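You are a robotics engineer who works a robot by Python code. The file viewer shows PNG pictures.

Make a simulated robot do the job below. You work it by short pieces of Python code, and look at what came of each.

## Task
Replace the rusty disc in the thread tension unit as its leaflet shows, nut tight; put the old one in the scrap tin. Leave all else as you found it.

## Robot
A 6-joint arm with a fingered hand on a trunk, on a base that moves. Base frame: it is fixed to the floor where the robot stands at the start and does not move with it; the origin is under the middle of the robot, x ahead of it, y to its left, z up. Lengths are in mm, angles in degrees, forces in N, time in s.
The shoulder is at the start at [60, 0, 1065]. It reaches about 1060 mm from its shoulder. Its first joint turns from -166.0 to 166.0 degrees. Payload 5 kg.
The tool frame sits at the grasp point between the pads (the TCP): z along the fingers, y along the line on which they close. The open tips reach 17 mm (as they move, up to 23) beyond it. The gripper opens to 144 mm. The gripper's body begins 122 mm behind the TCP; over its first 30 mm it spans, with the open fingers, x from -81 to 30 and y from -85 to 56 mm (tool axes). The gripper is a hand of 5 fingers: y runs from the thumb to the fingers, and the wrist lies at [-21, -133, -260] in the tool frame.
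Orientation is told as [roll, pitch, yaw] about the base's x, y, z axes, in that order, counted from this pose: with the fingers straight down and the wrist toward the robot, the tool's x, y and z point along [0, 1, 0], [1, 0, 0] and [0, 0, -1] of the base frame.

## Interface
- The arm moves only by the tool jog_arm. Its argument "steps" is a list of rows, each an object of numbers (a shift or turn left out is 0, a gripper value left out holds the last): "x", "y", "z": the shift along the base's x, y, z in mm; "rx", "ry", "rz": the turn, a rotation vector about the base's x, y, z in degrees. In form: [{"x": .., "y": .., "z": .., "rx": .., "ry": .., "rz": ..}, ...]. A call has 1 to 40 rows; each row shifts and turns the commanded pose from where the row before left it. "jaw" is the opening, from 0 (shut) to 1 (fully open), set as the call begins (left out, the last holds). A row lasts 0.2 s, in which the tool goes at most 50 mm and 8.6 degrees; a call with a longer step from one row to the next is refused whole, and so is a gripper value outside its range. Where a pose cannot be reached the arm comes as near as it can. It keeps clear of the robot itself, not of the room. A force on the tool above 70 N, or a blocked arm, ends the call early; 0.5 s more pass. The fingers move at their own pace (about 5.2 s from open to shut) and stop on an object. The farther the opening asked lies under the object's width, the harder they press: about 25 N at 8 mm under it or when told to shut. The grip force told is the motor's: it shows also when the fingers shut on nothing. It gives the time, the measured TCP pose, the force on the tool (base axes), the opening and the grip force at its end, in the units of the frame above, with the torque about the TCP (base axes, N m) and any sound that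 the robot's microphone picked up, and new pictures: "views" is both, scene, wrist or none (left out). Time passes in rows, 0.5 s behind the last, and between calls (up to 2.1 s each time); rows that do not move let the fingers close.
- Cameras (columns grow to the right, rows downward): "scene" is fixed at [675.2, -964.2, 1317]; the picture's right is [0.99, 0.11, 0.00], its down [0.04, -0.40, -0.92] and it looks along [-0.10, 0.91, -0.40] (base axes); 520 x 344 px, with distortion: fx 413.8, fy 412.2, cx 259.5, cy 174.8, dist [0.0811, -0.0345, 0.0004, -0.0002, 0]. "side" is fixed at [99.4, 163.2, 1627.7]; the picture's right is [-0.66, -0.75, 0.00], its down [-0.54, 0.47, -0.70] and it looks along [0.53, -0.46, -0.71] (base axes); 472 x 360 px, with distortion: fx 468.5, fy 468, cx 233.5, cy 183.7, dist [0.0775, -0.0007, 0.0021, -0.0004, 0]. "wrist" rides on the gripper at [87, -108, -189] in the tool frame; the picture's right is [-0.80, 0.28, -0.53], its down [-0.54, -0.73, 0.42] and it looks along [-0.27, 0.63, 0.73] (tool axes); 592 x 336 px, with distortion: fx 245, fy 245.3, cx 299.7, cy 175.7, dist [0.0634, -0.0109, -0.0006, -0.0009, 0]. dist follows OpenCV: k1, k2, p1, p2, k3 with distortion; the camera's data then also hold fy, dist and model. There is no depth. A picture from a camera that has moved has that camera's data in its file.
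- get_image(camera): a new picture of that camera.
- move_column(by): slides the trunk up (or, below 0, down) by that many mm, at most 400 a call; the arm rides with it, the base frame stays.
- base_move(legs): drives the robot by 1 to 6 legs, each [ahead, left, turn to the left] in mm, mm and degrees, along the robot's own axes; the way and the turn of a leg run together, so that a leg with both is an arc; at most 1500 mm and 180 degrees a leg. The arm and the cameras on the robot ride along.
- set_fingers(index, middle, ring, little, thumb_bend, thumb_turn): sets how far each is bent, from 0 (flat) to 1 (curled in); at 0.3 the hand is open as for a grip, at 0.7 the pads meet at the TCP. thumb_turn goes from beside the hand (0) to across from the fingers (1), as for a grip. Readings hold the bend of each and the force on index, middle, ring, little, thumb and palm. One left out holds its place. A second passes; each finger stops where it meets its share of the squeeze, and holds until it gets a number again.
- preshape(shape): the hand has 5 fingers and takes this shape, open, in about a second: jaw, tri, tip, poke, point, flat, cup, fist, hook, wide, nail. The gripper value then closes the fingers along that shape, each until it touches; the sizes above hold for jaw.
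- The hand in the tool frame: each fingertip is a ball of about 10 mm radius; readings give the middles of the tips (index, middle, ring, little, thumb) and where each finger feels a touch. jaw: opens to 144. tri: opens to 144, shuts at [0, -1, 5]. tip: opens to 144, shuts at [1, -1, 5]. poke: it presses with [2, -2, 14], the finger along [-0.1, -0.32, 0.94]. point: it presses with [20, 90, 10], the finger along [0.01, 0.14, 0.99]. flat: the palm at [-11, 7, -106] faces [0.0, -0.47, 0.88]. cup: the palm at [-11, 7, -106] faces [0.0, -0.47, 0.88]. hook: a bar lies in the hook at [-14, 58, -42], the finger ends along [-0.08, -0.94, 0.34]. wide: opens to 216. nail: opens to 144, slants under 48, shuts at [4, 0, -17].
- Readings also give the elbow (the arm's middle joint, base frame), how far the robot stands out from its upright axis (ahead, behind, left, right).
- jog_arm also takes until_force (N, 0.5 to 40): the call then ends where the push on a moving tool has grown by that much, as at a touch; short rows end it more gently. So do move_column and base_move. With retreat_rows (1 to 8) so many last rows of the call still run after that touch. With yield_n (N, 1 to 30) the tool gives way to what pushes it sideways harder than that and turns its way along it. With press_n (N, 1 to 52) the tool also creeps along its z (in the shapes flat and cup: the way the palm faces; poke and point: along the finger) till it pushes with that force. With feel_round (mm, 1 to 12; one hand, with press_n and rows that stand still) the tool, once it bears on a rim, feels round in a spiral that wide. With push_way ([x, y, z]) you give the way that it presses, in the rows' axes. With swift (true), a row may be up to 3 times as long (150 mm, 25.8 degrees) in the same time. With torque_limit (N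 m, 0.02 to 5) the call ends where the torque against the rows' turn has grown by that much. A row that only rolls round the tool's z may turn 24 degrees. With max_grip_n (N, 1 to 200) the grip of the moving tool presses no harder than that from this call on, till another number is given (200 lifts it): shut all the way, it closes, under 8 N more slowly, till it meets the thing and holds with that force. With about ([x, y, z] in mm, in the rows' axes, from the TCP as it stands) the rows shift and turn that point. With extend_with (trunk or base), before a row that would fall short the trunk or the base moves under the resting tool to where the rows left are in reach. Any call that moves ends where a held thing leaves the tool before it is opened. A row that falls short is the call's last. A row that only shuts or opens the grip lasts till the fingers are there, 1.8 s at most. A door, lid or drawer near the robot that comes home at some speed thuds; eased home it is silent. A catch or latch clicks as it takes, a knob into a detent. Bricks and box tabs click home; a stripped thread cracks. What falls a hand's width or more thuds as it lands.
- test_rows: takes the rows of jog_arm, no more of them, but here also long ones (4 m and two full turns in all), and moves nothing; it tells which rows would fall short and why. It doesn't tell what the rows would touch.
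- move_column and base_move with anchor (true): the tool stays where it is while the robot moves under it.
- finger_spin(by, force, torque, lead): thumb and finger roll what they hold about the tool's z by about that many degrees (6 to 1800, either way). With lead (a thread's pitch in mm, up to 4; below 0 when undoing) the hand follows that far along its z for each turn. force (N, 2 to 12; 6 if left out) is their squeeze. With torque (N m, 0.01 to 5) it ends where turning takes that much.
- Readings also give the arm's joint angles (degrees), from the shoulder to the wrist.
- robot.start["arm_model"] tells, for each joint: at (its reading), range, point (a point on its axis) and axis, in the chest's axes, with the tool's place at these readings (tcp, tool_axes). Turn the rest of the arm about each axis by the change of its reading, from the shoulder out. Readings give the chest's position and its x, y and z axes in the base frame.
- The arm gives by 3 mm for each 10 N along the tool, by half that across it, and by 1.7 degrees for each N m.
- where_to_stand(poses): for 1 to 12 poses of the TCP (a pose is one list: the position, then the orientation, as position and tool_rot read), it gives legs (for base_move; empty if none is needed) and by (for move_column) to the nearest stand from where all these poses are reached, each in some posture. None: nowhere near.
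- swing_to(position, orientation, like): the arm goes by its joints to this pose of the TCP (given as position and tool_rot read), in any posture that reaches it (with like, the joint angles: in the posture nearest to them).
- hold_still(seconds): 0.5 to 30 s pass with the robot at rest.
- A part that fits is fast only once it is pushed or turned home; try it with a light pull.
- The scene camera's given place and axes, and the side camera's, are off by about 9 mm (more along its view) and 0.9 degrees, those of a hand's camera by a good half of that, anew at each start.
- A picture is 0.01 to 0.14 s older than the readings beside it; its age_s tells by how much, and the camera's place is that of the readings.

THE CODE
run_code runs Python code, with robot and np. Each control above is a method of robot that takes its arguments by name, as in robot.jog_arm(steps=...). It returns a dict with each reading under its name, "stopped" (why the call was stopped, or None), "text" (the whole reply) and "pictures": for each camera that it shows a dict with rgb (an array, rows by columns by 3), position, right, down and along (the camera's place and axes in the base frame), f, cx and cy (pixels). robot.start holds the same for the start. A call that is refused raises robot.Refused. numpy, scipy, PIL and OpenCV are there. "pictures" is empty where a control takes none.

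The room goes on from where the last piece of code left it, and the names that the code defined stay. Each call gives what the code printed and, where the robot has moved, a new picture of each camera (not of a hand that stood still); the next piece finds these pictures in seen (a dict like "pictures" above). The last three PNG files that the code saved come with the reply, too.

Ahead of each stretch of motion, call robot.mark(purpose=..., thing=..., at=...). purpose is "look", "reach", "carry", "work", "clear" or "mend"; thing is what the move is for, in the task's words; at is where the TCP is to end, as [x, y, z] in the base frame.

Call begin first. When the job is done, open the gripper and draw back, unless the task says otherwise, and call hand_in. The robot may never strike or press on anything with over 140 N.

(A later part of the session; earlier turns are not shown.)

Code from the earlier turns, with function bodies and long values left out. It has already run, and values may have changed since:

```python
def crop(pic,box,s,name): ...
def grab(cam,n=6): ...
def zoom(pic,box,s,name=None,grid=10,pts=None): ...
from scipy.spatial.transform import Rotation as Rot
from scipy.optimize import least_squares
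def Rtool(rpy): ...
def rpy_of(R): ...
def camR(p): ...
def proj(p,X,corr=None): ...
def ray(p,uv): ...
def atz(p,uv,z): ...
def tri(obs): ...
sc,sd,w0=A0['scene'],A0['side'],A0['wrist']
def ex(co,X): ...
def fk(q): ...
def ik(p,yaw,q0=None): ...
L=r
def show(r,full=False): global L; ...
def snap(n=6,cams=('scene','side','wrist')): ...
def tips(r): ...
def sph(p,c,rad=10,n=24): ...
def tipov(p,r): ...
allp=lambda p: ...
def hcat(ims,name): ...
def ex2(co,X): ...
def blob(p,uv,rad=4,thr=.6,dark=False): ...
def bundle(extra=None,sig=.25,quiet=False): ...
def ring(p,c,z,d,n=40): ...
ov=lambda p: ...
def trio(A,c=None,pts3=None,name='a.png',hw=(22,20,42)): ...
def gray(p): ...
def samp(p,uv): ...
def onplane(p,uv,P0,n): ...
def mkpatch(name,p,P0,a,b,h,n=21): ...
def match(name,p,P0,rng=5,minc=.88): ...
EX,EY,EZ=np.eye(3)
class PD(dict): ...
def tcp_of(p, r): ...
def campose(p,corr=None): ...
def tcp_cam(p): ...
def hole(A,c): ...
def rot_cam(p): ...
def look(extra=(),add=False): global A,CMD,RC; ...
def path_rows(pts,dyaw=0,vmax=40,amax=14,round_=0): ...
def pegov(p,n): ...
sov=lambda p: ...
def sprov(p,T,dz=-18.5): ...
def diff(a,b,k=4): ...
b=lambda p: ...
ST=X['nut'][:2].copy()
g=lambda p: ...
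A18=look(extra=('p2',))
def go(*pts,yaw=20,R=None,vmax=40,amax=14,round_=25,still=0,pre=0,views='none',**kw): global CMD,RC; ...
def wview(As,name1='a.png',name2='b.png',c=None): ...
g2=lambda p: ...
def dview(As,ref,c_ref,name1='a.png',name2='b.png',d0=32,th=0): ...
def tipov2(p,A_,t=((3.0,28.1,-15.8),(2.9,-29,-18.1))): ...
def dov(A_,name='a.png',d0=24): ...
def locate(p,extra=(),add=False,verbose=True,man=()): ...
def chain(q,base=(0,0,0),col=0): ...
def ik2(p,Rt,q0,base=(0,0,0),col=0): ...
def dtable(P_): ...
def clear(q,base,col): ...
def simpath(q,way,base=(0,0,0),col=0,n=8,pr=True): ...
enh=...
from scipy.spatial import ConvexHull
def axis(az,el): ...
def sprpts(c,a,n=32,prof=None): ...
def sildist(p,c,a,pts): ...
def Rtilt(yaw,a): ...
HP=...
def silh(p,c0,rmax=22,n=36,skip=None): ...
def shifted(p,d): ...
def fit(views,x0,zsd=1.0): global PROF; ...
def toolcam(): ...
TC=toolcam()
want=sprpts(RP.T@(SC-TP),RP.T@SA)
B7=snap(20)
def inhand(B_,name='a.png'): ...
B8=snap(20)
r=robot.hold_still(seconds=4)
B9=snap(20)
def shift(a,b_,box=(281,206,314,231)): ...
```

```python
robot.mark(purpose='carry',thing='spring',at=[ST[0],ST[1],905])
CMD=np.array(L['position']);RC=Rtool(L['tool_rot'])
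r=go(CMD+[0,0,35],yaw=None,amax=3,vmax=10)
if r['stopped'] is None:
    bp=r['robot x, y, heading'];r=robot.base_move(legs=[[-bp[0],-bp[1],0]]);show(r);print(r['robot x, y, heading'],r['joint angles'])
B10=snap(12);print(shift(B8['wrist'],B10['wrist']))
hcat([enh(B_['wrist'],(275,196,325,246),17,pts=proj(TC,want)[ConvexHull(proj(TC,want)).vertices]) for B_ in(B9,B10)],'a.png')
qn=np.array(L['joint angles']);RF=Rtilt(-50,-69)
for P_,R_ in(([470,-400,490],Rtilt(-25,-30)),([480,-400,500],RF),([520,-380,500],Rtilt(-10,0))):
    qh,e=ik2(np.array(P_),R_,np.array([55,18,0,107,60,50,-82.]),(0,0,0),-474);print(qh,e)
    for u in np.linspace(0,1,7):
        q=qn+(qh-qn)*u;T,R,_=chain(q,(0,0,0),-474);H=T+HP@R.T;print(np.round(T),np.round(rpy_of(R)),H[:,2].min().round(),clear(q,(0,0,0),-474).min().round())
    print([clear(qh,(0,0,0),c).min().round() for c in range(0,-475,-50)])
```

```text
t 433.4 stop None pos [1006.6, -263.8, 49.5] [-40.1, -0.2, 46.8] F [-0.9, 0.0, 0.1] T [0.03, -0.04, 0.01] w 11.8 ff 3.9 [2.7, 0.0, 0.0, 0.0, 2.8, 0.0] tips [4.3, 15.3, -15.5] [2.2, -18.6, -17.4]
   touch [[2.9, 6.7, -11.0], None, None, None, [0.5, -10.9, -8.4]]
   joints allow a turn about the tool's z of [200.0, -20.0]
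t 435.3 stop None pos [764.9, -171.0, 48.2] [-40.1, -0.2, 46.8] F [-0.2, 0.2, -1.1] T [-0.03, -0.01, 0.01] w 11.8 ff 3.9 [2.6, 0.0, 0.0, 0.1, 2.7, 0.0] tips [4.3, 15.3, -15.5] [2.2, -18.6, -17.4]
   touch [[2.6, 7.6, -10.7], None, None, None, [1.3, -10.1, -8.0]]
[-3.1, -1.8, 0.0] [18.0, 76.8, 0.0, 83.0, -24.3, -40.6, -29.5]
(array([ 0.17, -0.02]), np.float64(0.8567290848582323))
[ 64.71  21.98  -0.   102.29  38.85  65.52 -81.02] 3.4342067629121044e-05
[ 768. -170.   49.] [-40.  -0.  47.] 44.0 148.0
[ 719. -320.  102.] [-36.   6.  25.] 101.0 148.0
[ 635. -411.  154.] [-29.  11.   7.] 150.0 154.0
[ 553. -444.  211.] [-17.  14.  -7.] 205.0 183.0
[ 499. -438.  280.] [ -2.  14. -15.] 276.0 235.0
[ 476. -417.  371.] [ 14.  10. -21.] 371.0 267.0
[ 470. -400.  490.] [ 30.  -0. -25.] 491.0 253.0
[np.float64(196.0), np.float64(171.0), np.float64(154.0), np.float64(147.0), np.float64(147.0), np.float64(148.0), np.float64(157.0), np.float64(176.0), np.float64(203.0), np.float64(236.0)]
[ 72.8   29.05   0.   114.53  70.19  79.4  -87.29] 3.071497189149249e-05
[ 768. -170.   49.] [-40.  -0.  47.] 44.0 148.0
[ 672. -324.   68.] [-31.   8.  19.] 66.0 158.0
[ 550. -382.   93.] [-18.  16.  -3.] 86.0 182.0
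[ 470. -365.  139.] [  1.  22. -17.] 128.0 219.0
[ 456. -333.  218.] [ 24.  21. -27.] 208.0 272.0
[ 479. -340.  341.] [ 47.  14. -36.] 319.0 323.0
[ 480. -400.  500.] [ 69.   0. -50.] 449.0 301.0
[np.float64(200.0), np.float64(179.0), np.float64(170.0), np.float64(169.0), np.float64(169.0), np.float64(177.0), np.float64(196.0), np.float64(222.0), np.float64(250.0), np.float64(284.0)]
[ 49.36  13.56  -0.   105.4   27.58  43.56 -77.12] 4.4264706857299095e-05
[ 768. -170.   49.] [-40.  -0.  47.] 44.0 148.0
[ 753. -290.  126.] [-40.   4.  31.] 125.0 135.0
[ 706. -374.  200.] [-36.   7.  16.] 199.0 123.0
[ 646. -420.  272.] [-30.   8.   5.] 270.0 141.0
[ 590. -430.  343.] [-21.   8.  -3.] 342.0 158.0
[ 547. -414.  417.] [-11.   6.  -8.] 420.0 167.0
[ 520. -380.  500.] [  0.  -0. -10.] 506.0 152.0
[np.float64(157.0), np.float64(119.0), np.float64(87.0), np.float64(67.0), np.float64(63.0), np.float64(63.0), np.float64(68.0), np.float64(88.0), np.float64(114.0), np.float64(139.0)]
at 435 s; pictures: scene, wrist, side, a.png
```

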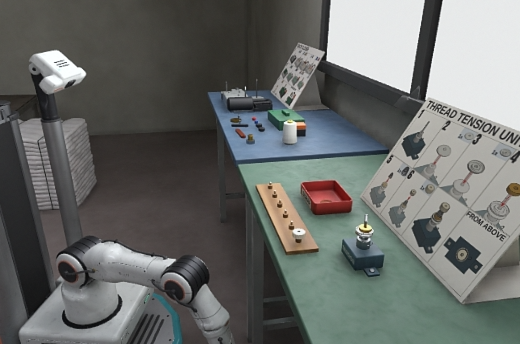

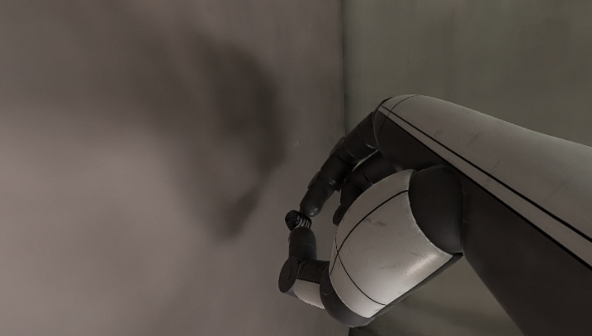

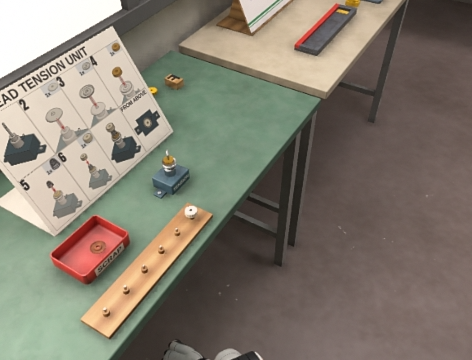

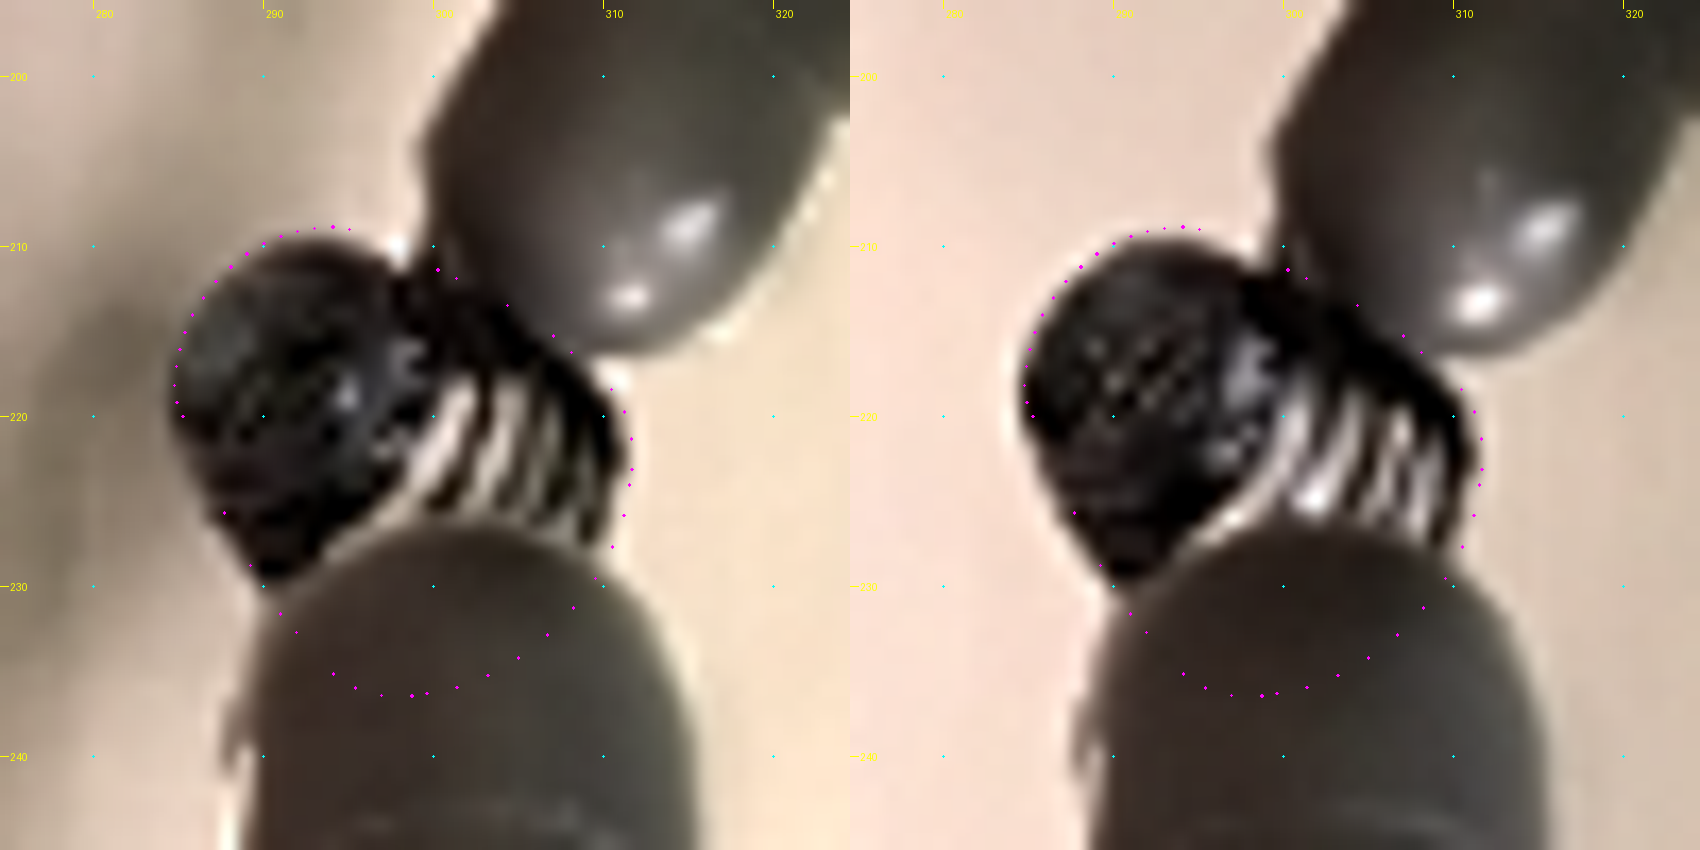

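```python
R_=Rtilt(-25,-30);qh,e=ik2(np.array([470,-400,510]),R_,np.array([55,18,0,107,60,50,-82.]),(0,0,0),-474)
r=robot.swing_to(position=[470,-400,510],orientation=[float(v) for v in rpy_of(R_)],like=[float(v) for v in qh]);show(r);print(r['joint angles'])
ok=lambda r:r['stopped'] is None and r['gripper_width']>10
if ok(r):
    r=robot.move_column(by=400);show(r)
if ok(r):
    r=robot.move_column(by=474+r['trunk travel left (down, up)'][0]);show(r);print(r['trunk travel left (down, up)'])
B11=snap(12)
hcat([enh(B_['wrist'],(275,196,325,246),17,pts=proj(TC,want)[ConvexHull(proj(TC,want)).vertices]) for B_ in(B10,B11)],'a.png')
```

```text
Traceback (most recent call last):
  File "code83", line 3, in <module>
    r=robot.swing_to(position=[470,-400,510],orientation=[float(v) for v in rpy_of(R_)],like=[float(v) for v in qh]);show(r);print(r['joint angles'])
Refused: it found no way there; nothing moved
at 435 s; pictures: scene, wrist, side
```

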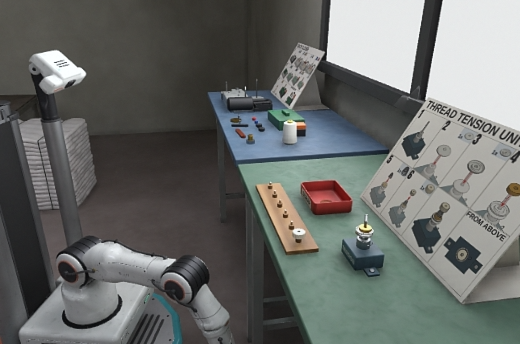

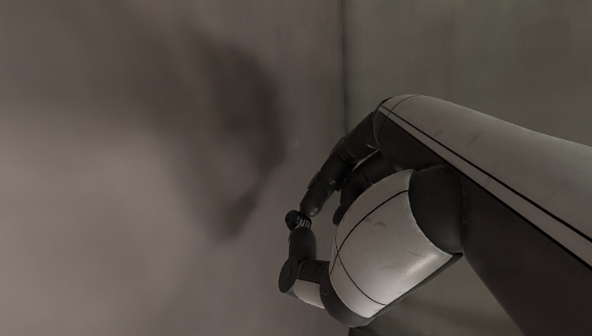

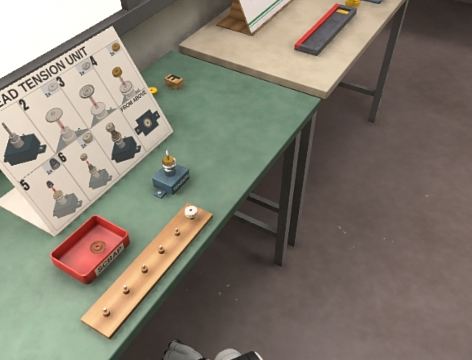

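```python
def dev(qa,qb):
    P_=np.array([chain(qa+(qb-qa)*u,(0,0,0),-474)[0] for u in np.linspace(0,1,21)]);d=P_[-1]-P_[0];d/=np.linalg.norm(d);E=P_-P_[0];return np.linalg.norm(E-np.outer(E@d,d),axis=1).max()
print([(u,round(dev(qn,qn+(qh-qn)*u))) for u in(1,.85,.75,.65)])
for u in(.75,.65):
    qm=qn+(qh-qn)*u;T,R,_=chain(qm,(0,0,0),-474)
    try:
        r=robot.swing_to(position=[float(v) for v in T],orientation=[float(v) for v in rpy_of(R)],like=[float(v) for v in qm]);show(r);print(qm,r['joint angles']);break
    except robot.Refused as e_: print(u,e_)
B11=snap(12)
hcat([enh(B_['wrist'],(275,196,325,246),17,pts=proj(TC,want)[ConvexHull(proj(TC,want)).vertices]) for B_ in(B10,B11)],'a.png')
```

```text
[(1, 179), (0.85, 138), (0.75, 112), (0.65, 89)]
0.75 it found no way there; nothing moved
0.65 it found no way there; nothing moved
at 435 s; pictures: scene, wrist, side, a.png
```

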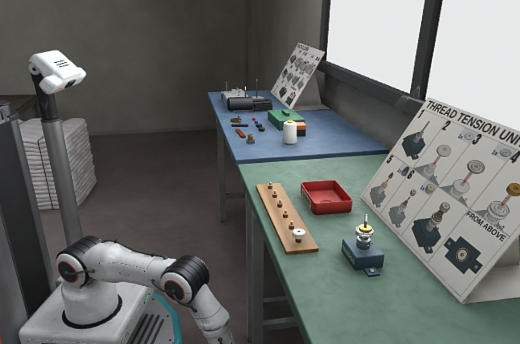

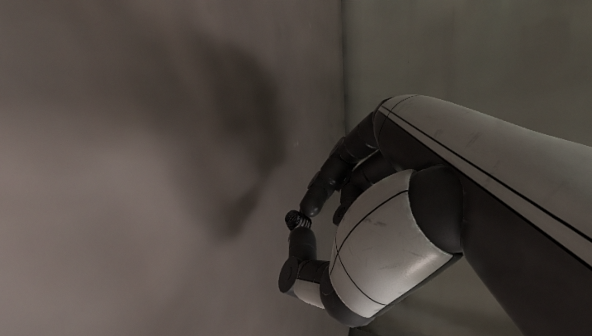

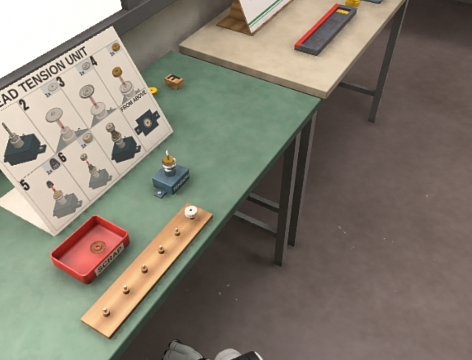

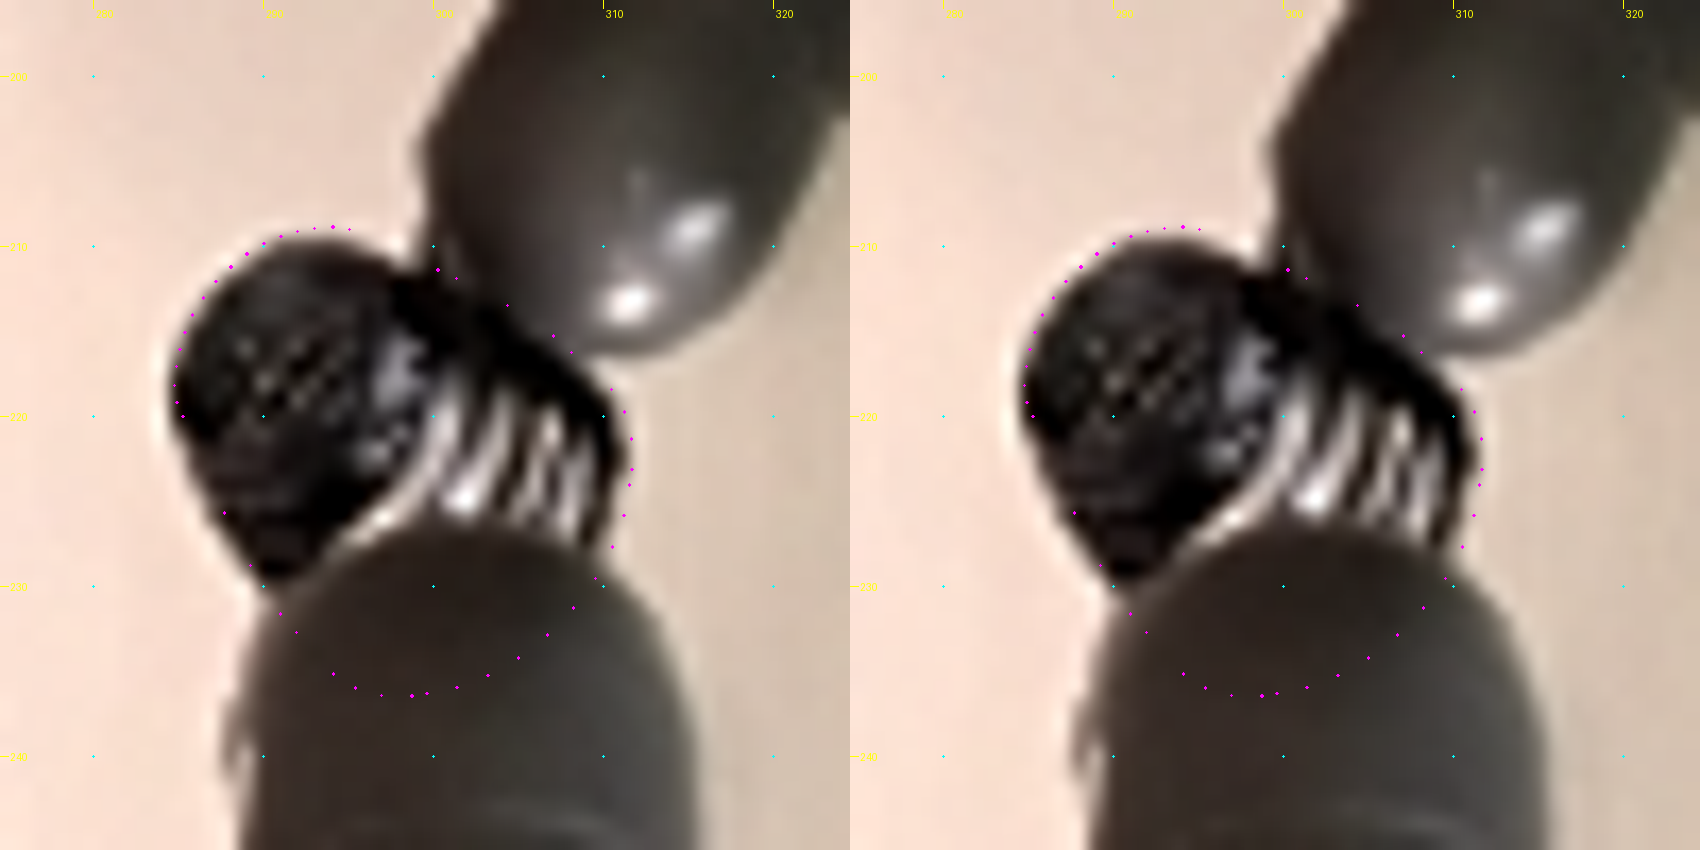

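```python
n=28;us=np.linspace(0,1,n+1);us=us*us*(3-2*us)
Ps=[chain(qn+(qh-qn)*u,(0,0,0),-474)[:2] for u in us];rows=[]
for (p0,r0),(p1_,r1) in zip(Ps[:-1],Ps[1:]):
    d=p1_-p0;rv=np.degrees(Rot.from_matrix(r1@r0.T).as_rotvec());rows.append(dict(zip(('x','y','z','rx','ry','rz'),[float(v) for v in(*d,*rv)])))
print(max(np.linalg.norm([q['x'],q['y'],q['z']]) for q in rows),max(np.linalg.norm([q['rx'],q['ry'],q['rz']]) for q in rows))
t_=robot.test_rows(steps=rows);print(t_['text'])
if 'every row is in reach' in t_['text']:
    r=robot.jog_arm(steps=rows,views='none');show(r);print(r['joint angles'],qh)
    B11=snap(12)
    hcat([enh(B_['wrist'],(275,196,325,246),17,pts=proj(TC,want)[ConvexHull(proj(TC,want)).vertices]) for B_ in(B10,B11)],'a.png')
```

```text
38.82342197893468 6.306568589178001
every row is in reach
fingertips at the last pose, as now bent (base frame): [[479.0, -411.0, 527.0], [442.0, -443.0, 573.0], [428.0, -464.0, 570.0], [419.0, -480.0, 568.0], [447.0, -398.0, 528.0]]
t 442.1 stop None pos [467.2, -400.1, 512.2] [30.3, 0.1, -24.9] F [0.3, 0.4, 0.2] T [0.02, -0.02, 0.02] w 10.2 ff 4.2 [3.8, 0.0, 0.0, 0.0, 3.6, 0.0] tips [4.6, 15.8, -15.2] [2.8, -18.2, -17.8]
   touch [[0.6, 8.0, -7.0], None, None, None, [0.9, -11.6, -7.4]]
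   joints allow a turn about the tool's z of [150.0, -80.0]
[64.7, 20.5, 0.0, 101.3, 37.0, 67.4, -79.2] [ 64.71  20.49  -0.   101.31  36.96  67.19 -79.11]
at 442 s; pictures: scene, wrist, side, a.png
```

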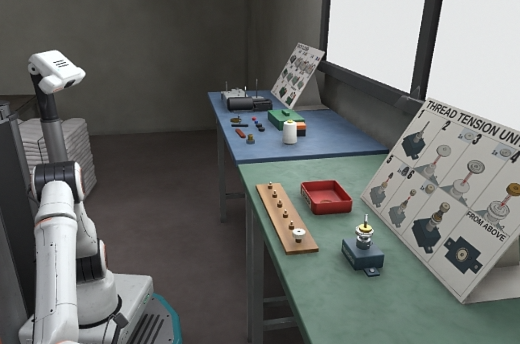

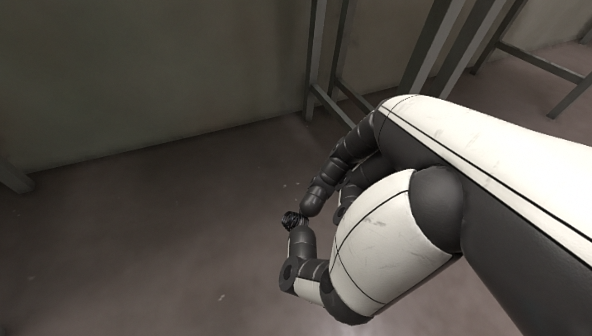

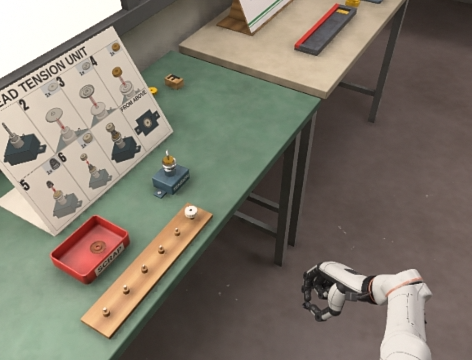

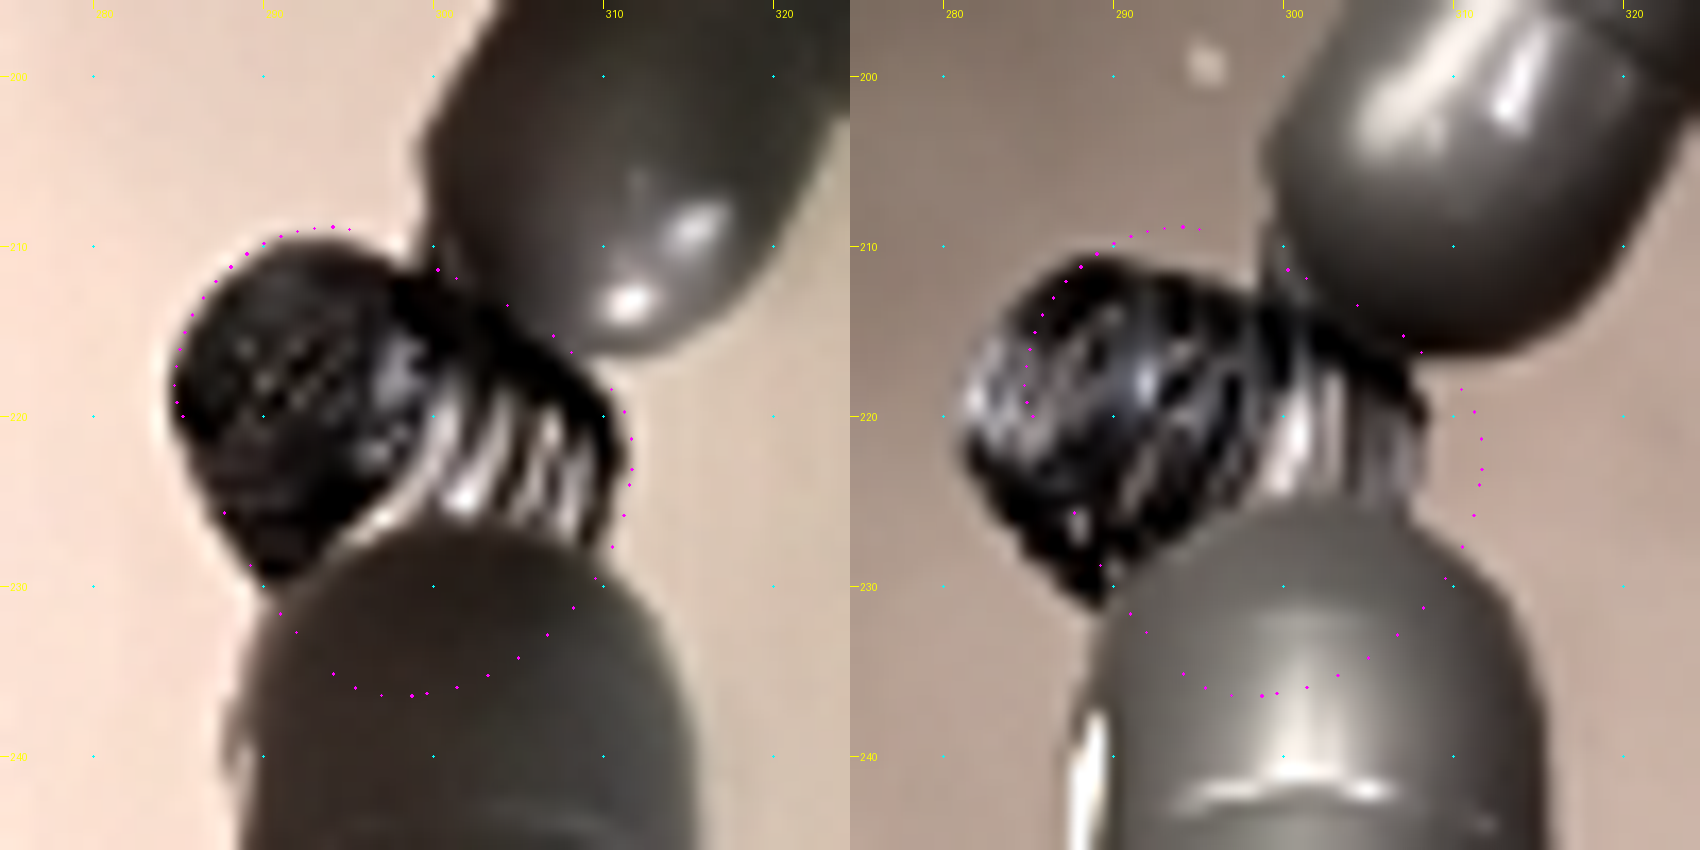

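```python
def taxis(beta,psi): return np.array([np.cos(np.radians(beta))*np.cos(np.radians(psi)),np.sin(np.radians(psi)),-np.sin(np.radians(beta))*np.cos(np.radians(psi))])
def fithand(pts,psd=4,x0=(2.5,-1.6,-7.6,20,0)):
    def f(x):
        a=taxis(x[3],x[4]);return np.r_[sildist(TC,x[:3]+a*6.5,a,pts)/.3,(x[1]+1.6)/.4,x[4]/psd]
    s=least_squares(f,x0,loss='soft_l1');print('ring',s.x[:3],'beta,psi',s.x[3:],'cost',round(s.cost,1),'sd',np.sqrt(np.diag(np.linalg.inv(s.jac.T@s.jac))));return s.x
s10=[(284.3,218),(285.6,213.5),(289,210.5),(293,209.3),(297.5,210.9),(309.3,217.3),(311.2,220.5),(311.3,223.5),(310.2,227),(289.5,230),(287.2,226.3),(285.3,222)]
s11=[(280.4,221),(281.3,216.5),(284.5,212.5),(288.5,210.2),(293,211.3),(297,212.4),(307.6,217.8),(308.4,220.5),(307.6,225),(288,231.5),(285,228),(282.3,224.7)]
h10=fithand(s10);h11=fithand(s11)
def handpts(x): a=taxis(x[3],x[4]);return sprpts(x[:3]+a*6.5,a)
hcat([enh(B_['wrist'],(275,196,325,246),17,pts=proj(TC,handpts(x))) for B_,x in((B10,h10),(B11,h11))],'a.png')
```

```text
ring [ 2.56 -1.57 -7.71] beta,psi [17.63 -0.67] cost 0.9 sd [0.62 0.37 0.69 4.53 3.38]
ring [ 3.47 -1.75 -6.26] beta,psi [ 3.8  -1.35] cost 0.9 sd [0.35 0.41 0.78 3.32 2.35]
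at 442 s; pictures: a.png
```

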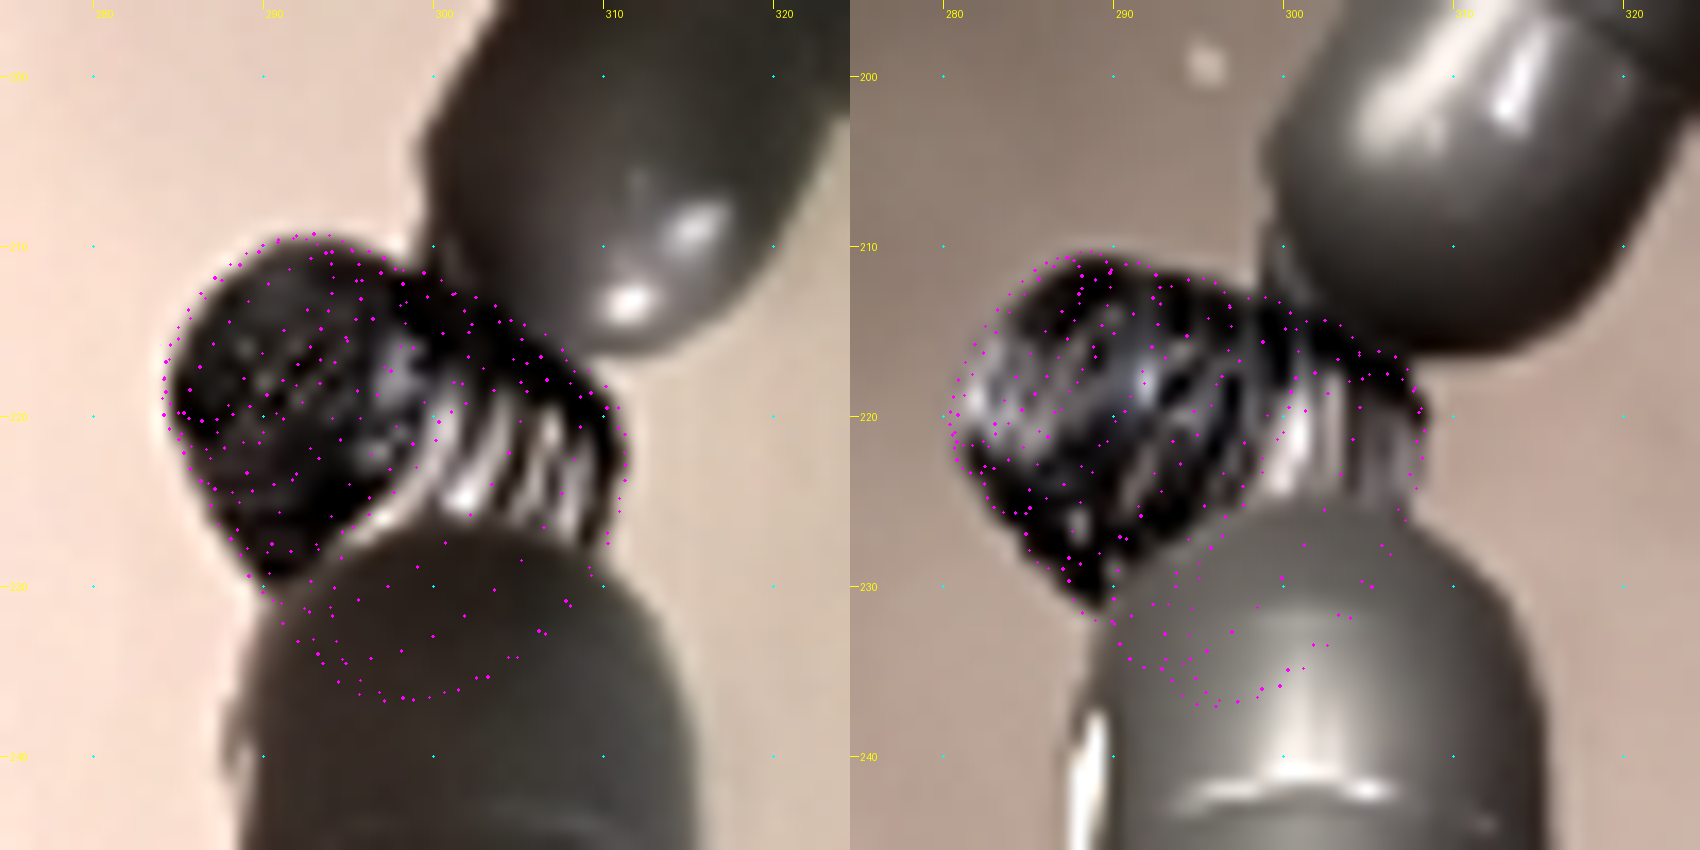

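```python
ok=lambda r:r['stopped'] is None and r['gripper_width']>8
r=robot.move_column(by=400);show(r)
if ok(r):
    r=robot.move_column(by=474+r['trunk travel left (down, up)'][0]);show(r);print(r['trunk travel left (down, up)'])
B12=snap(12)
def hull(x): P_=proj(TC,handpts(x));return P_[ConvexHull(P_).vertices]
hcat([enh(B_['wrist'],(275,196,325,246),17,pts=hull(h11)) for B_ in(B11,B12)],'a.png')
hcat([zoom(b(A18['scene']),(330,140,425,210),9),zoom(b(A18['side']),(125,85,205,150),10)],'b.png')
u,v=proj(sc,L['position'])[0].astype(int);u2,v2=proj(sd,L['position'])[0].astype(int)
hcat([zoom(b(B12['scene']),(u-70,v-60,u+50,v+50),7),zoom(b(B12['side']),(u2-30,v2-50,u2+80,v2+40),8)],'c.png')
```

```text
t 447.4 stop None pos [467.5, -400.6, 910.2] [30.2, 0.1, -24.9] F [-1.4, 0.1, 0.0] T [0.01, 0.03, -0.01] w 10.2 ff 3.7 [3.8, 0.0, 0.0, 0.0, 3.7, 0.0] tips [4.6, 15.8, -15.2] [2.8, -18.2, -17.8]
   touch [[2.1, 8.1, -6.9], None, None, None, [0.8, -11.0, -6.5]]
t 448.9 stop None pos [466.7, -401.1, 984.6] [30.3, 0.1, -24.9] F [-0.2, 0.3, 0.1] T [-0.06, -0.02, 0.04] w 10.3 ff 3.7 [3.5, 0.1, 0.0, 0.0, 3.2, 0.1] tips [4.8, 14.4, -15.6] [2.9, -18.9, -17.5]
   touch [[2.8, 7.8, -6.9], None, None, None, [6.6, -12.3, -7.2]]
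[-474.0, 116.0]
at 449 s; pictures: scene, wrist, side, a.png, b.png, c.png
```

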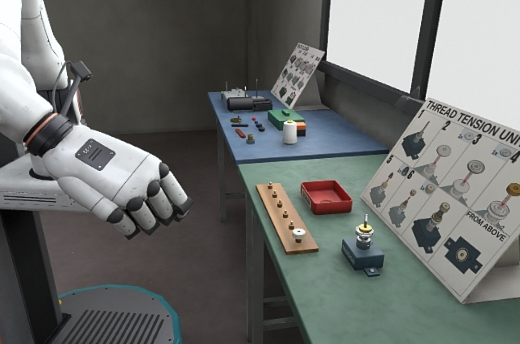

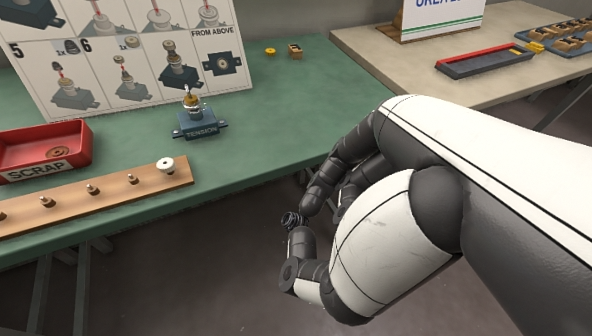

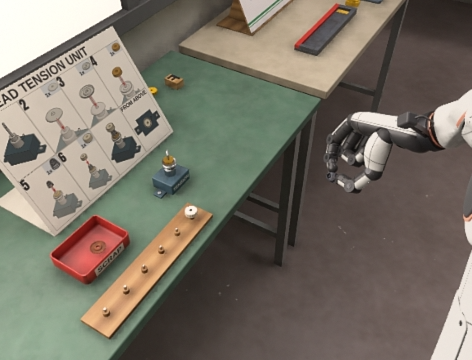

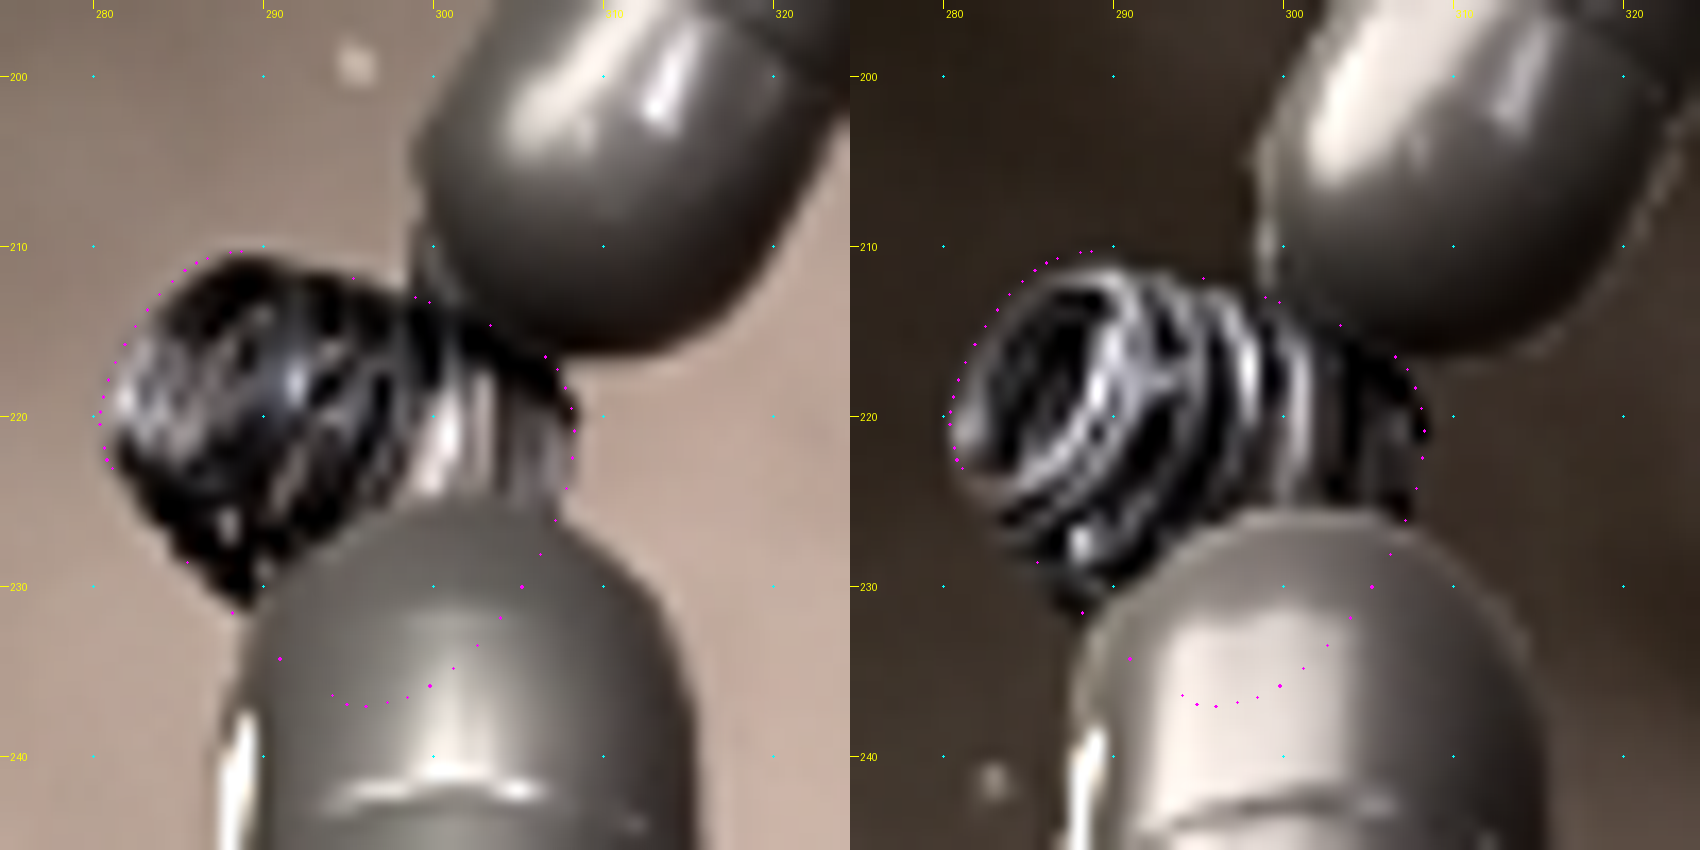

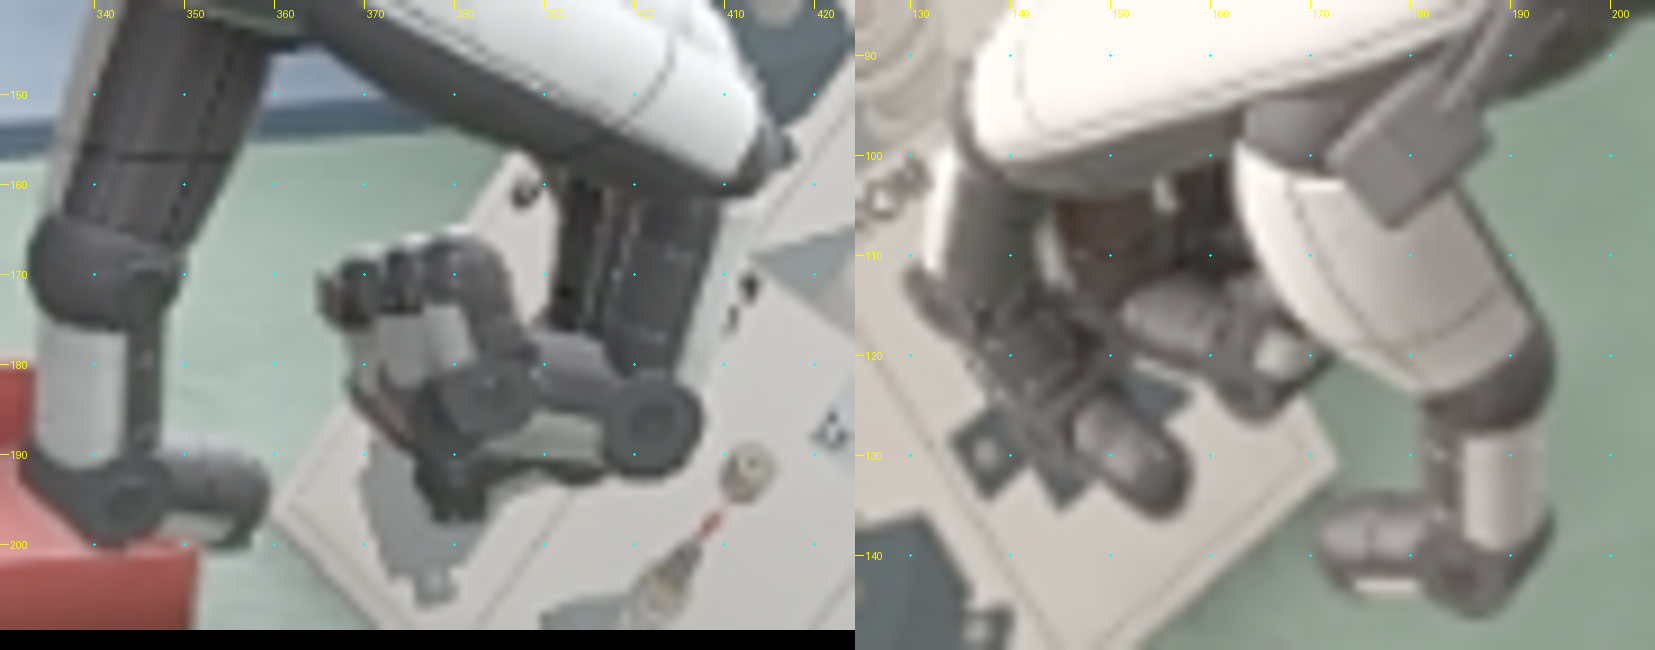

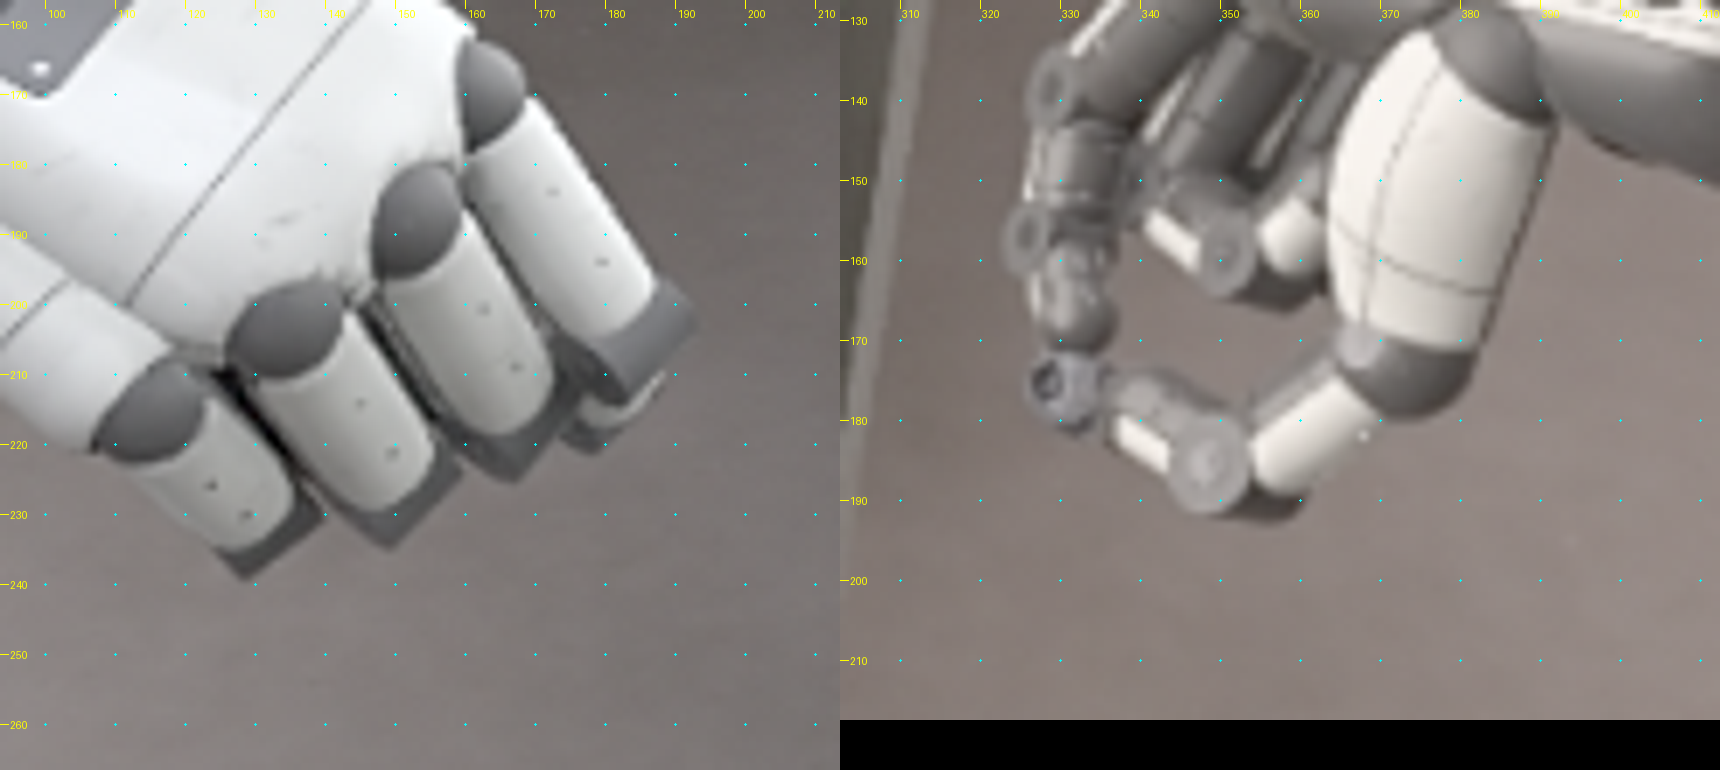

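```python
def Rup(x,yaw):
    R=Rtilt(yaw,-(90-x[3]));a=R@taxis(x[3],x[4]);v=np.cross(a,EZ);return Rot.from_rotvec(v).as_matrix()@R
hS=h11.copy();hS[3]=3;hS[4]=-1.5
RF=Rup(hS,-60);aT=taxis(*hS[3:]);baseT=hS[:3]-2.5*aT
TS=lambda zb:np.r_[ST,zb]-RF@baseT
print(TS(945),rpy_of(RF))
qn=np.array(L['joint angles'])
simpath(qn,[(TS(990),RF),(TS(910),RF)],n=3)
CMD=np.array(L['position']);RC=Rtool(L['tool_rot'])
rv=np.degrees(Rot.from_matrix(RF@RC.T).as_rotvec());d=TS(990)-CMD
t_=robot.test_rows(steps=[dict(x=d[0],y=d[1],z=d[2],rx=rv[0],ry=rv[1],rz=rv[2]),dict(z=-80)]);print(t_['text'])
```

```text
[ 816.23 -238.9   943.66] [ 87.    1.5 -60. ]
[ 586. -345.  985.] [ 56.  24.  -0. 107.  65.  61. -78.] 0.0 122.0 8
[ 701. -292.  987.] [ 44.  31.  -0. 109. 101.  59. -86.] 0.0 65.0 6
[ 816. -239.  989.] [ 29.  42.  -0. 104. 136.  65. -93.] 0.0 41.0 6
[ 816. -239.  962.] [ 29.  45.  -0. 103. 135.  67. -96.] 0.0 14.0 6
[ 816. -239.  935.] [ 29.  49.  -0. 102. 135.  70. -97.] 0.0 -13.0 6
[ 816. -239.  909.] [ 29.  52.  -0. 100. 135.  72. -99.] 0.0 -39.0 6
every row is in reach
fingertips at the last pose, as now bent (base frame): [[810.0, -258.0, 914.0], [746.0, -272.0, 902.0], [734.0, -275.0, 879.0], [725.0, -277.0, 863.0], [792.0, -230.0, 913.0]]
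at 449 s; pictures: scene, wrist, side
```

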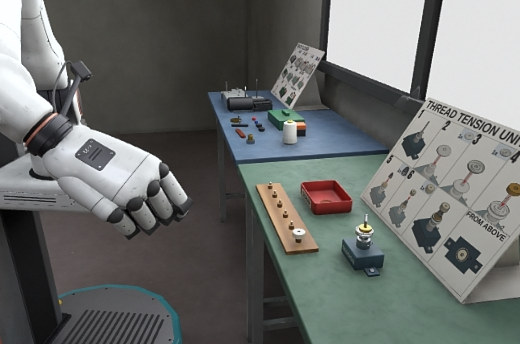

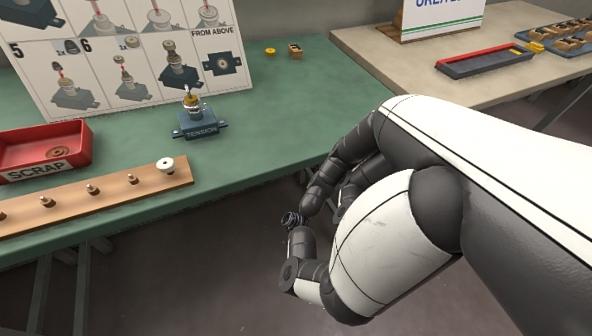

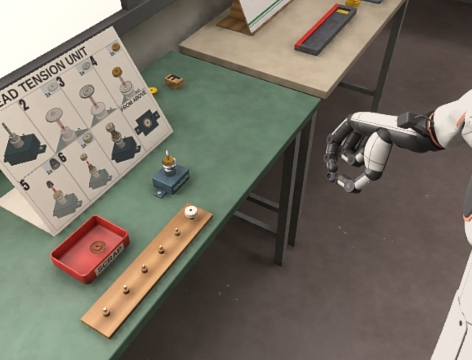

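```python
r=go(TS(972),TS(945),R=RF,round_=25,amax=3,vmax=22)
B13=look(extra=('p2','p3'))
def sov(B_,x,name='a.png',dz=-6):
    P_=B_['T']+handpts(x)@B_['R'].T;c=B_['T']+B_['R']@x[:3]
    def f(p):
        uv=proj(p,P_);return np.vstack([uv[ConvexHull(uv).vertices],uv[-32::2],ring(p,ST,925,5.5,10)])
    B2_={k:(dict(v,rgb=b(v)) if k in('scene','side','wrist') else v) for k,v in B_.items()}
    trio(B2_,c=c+[0,0,dz],hw=(15,13,26),pts3=f,name=name);trio(B2_,c=c+[0,0,dz],hw=(15,13,26),name='b.png')
sov(B13,hS)
```

```text
t 455.0 stop None pos [817.2, -238.4, 943.8] [86.7, 1.5, -60.4] F [0.0, -0.1, -0.1] T [-0.02, 0.02, 0.01] w 10.3 ff 3.9 [3.5, 0.1, 0.1, 0.0, 3.2, 0.0] tips [4.8, 14.4, -15.6] [2.9, -18.9, -17.5]
   touch [[2.6, 8.3, -6.5], None, None, None, [3.4, -10.7, -6.9]]
   joints allow a turn about the tool's z of [40.0, -70.0]
located [ 817.96 -236.34  943.21] n 9 rms 0.28 d [-1.74 -0.36  0.99  0.13 -0.1  -0.01] sd [0.82 0.75 0.56]
rpy [ 86.77   1.48 -60.36]
at 455 s; pictures: scene, wrist, side, a.png, b.png
```

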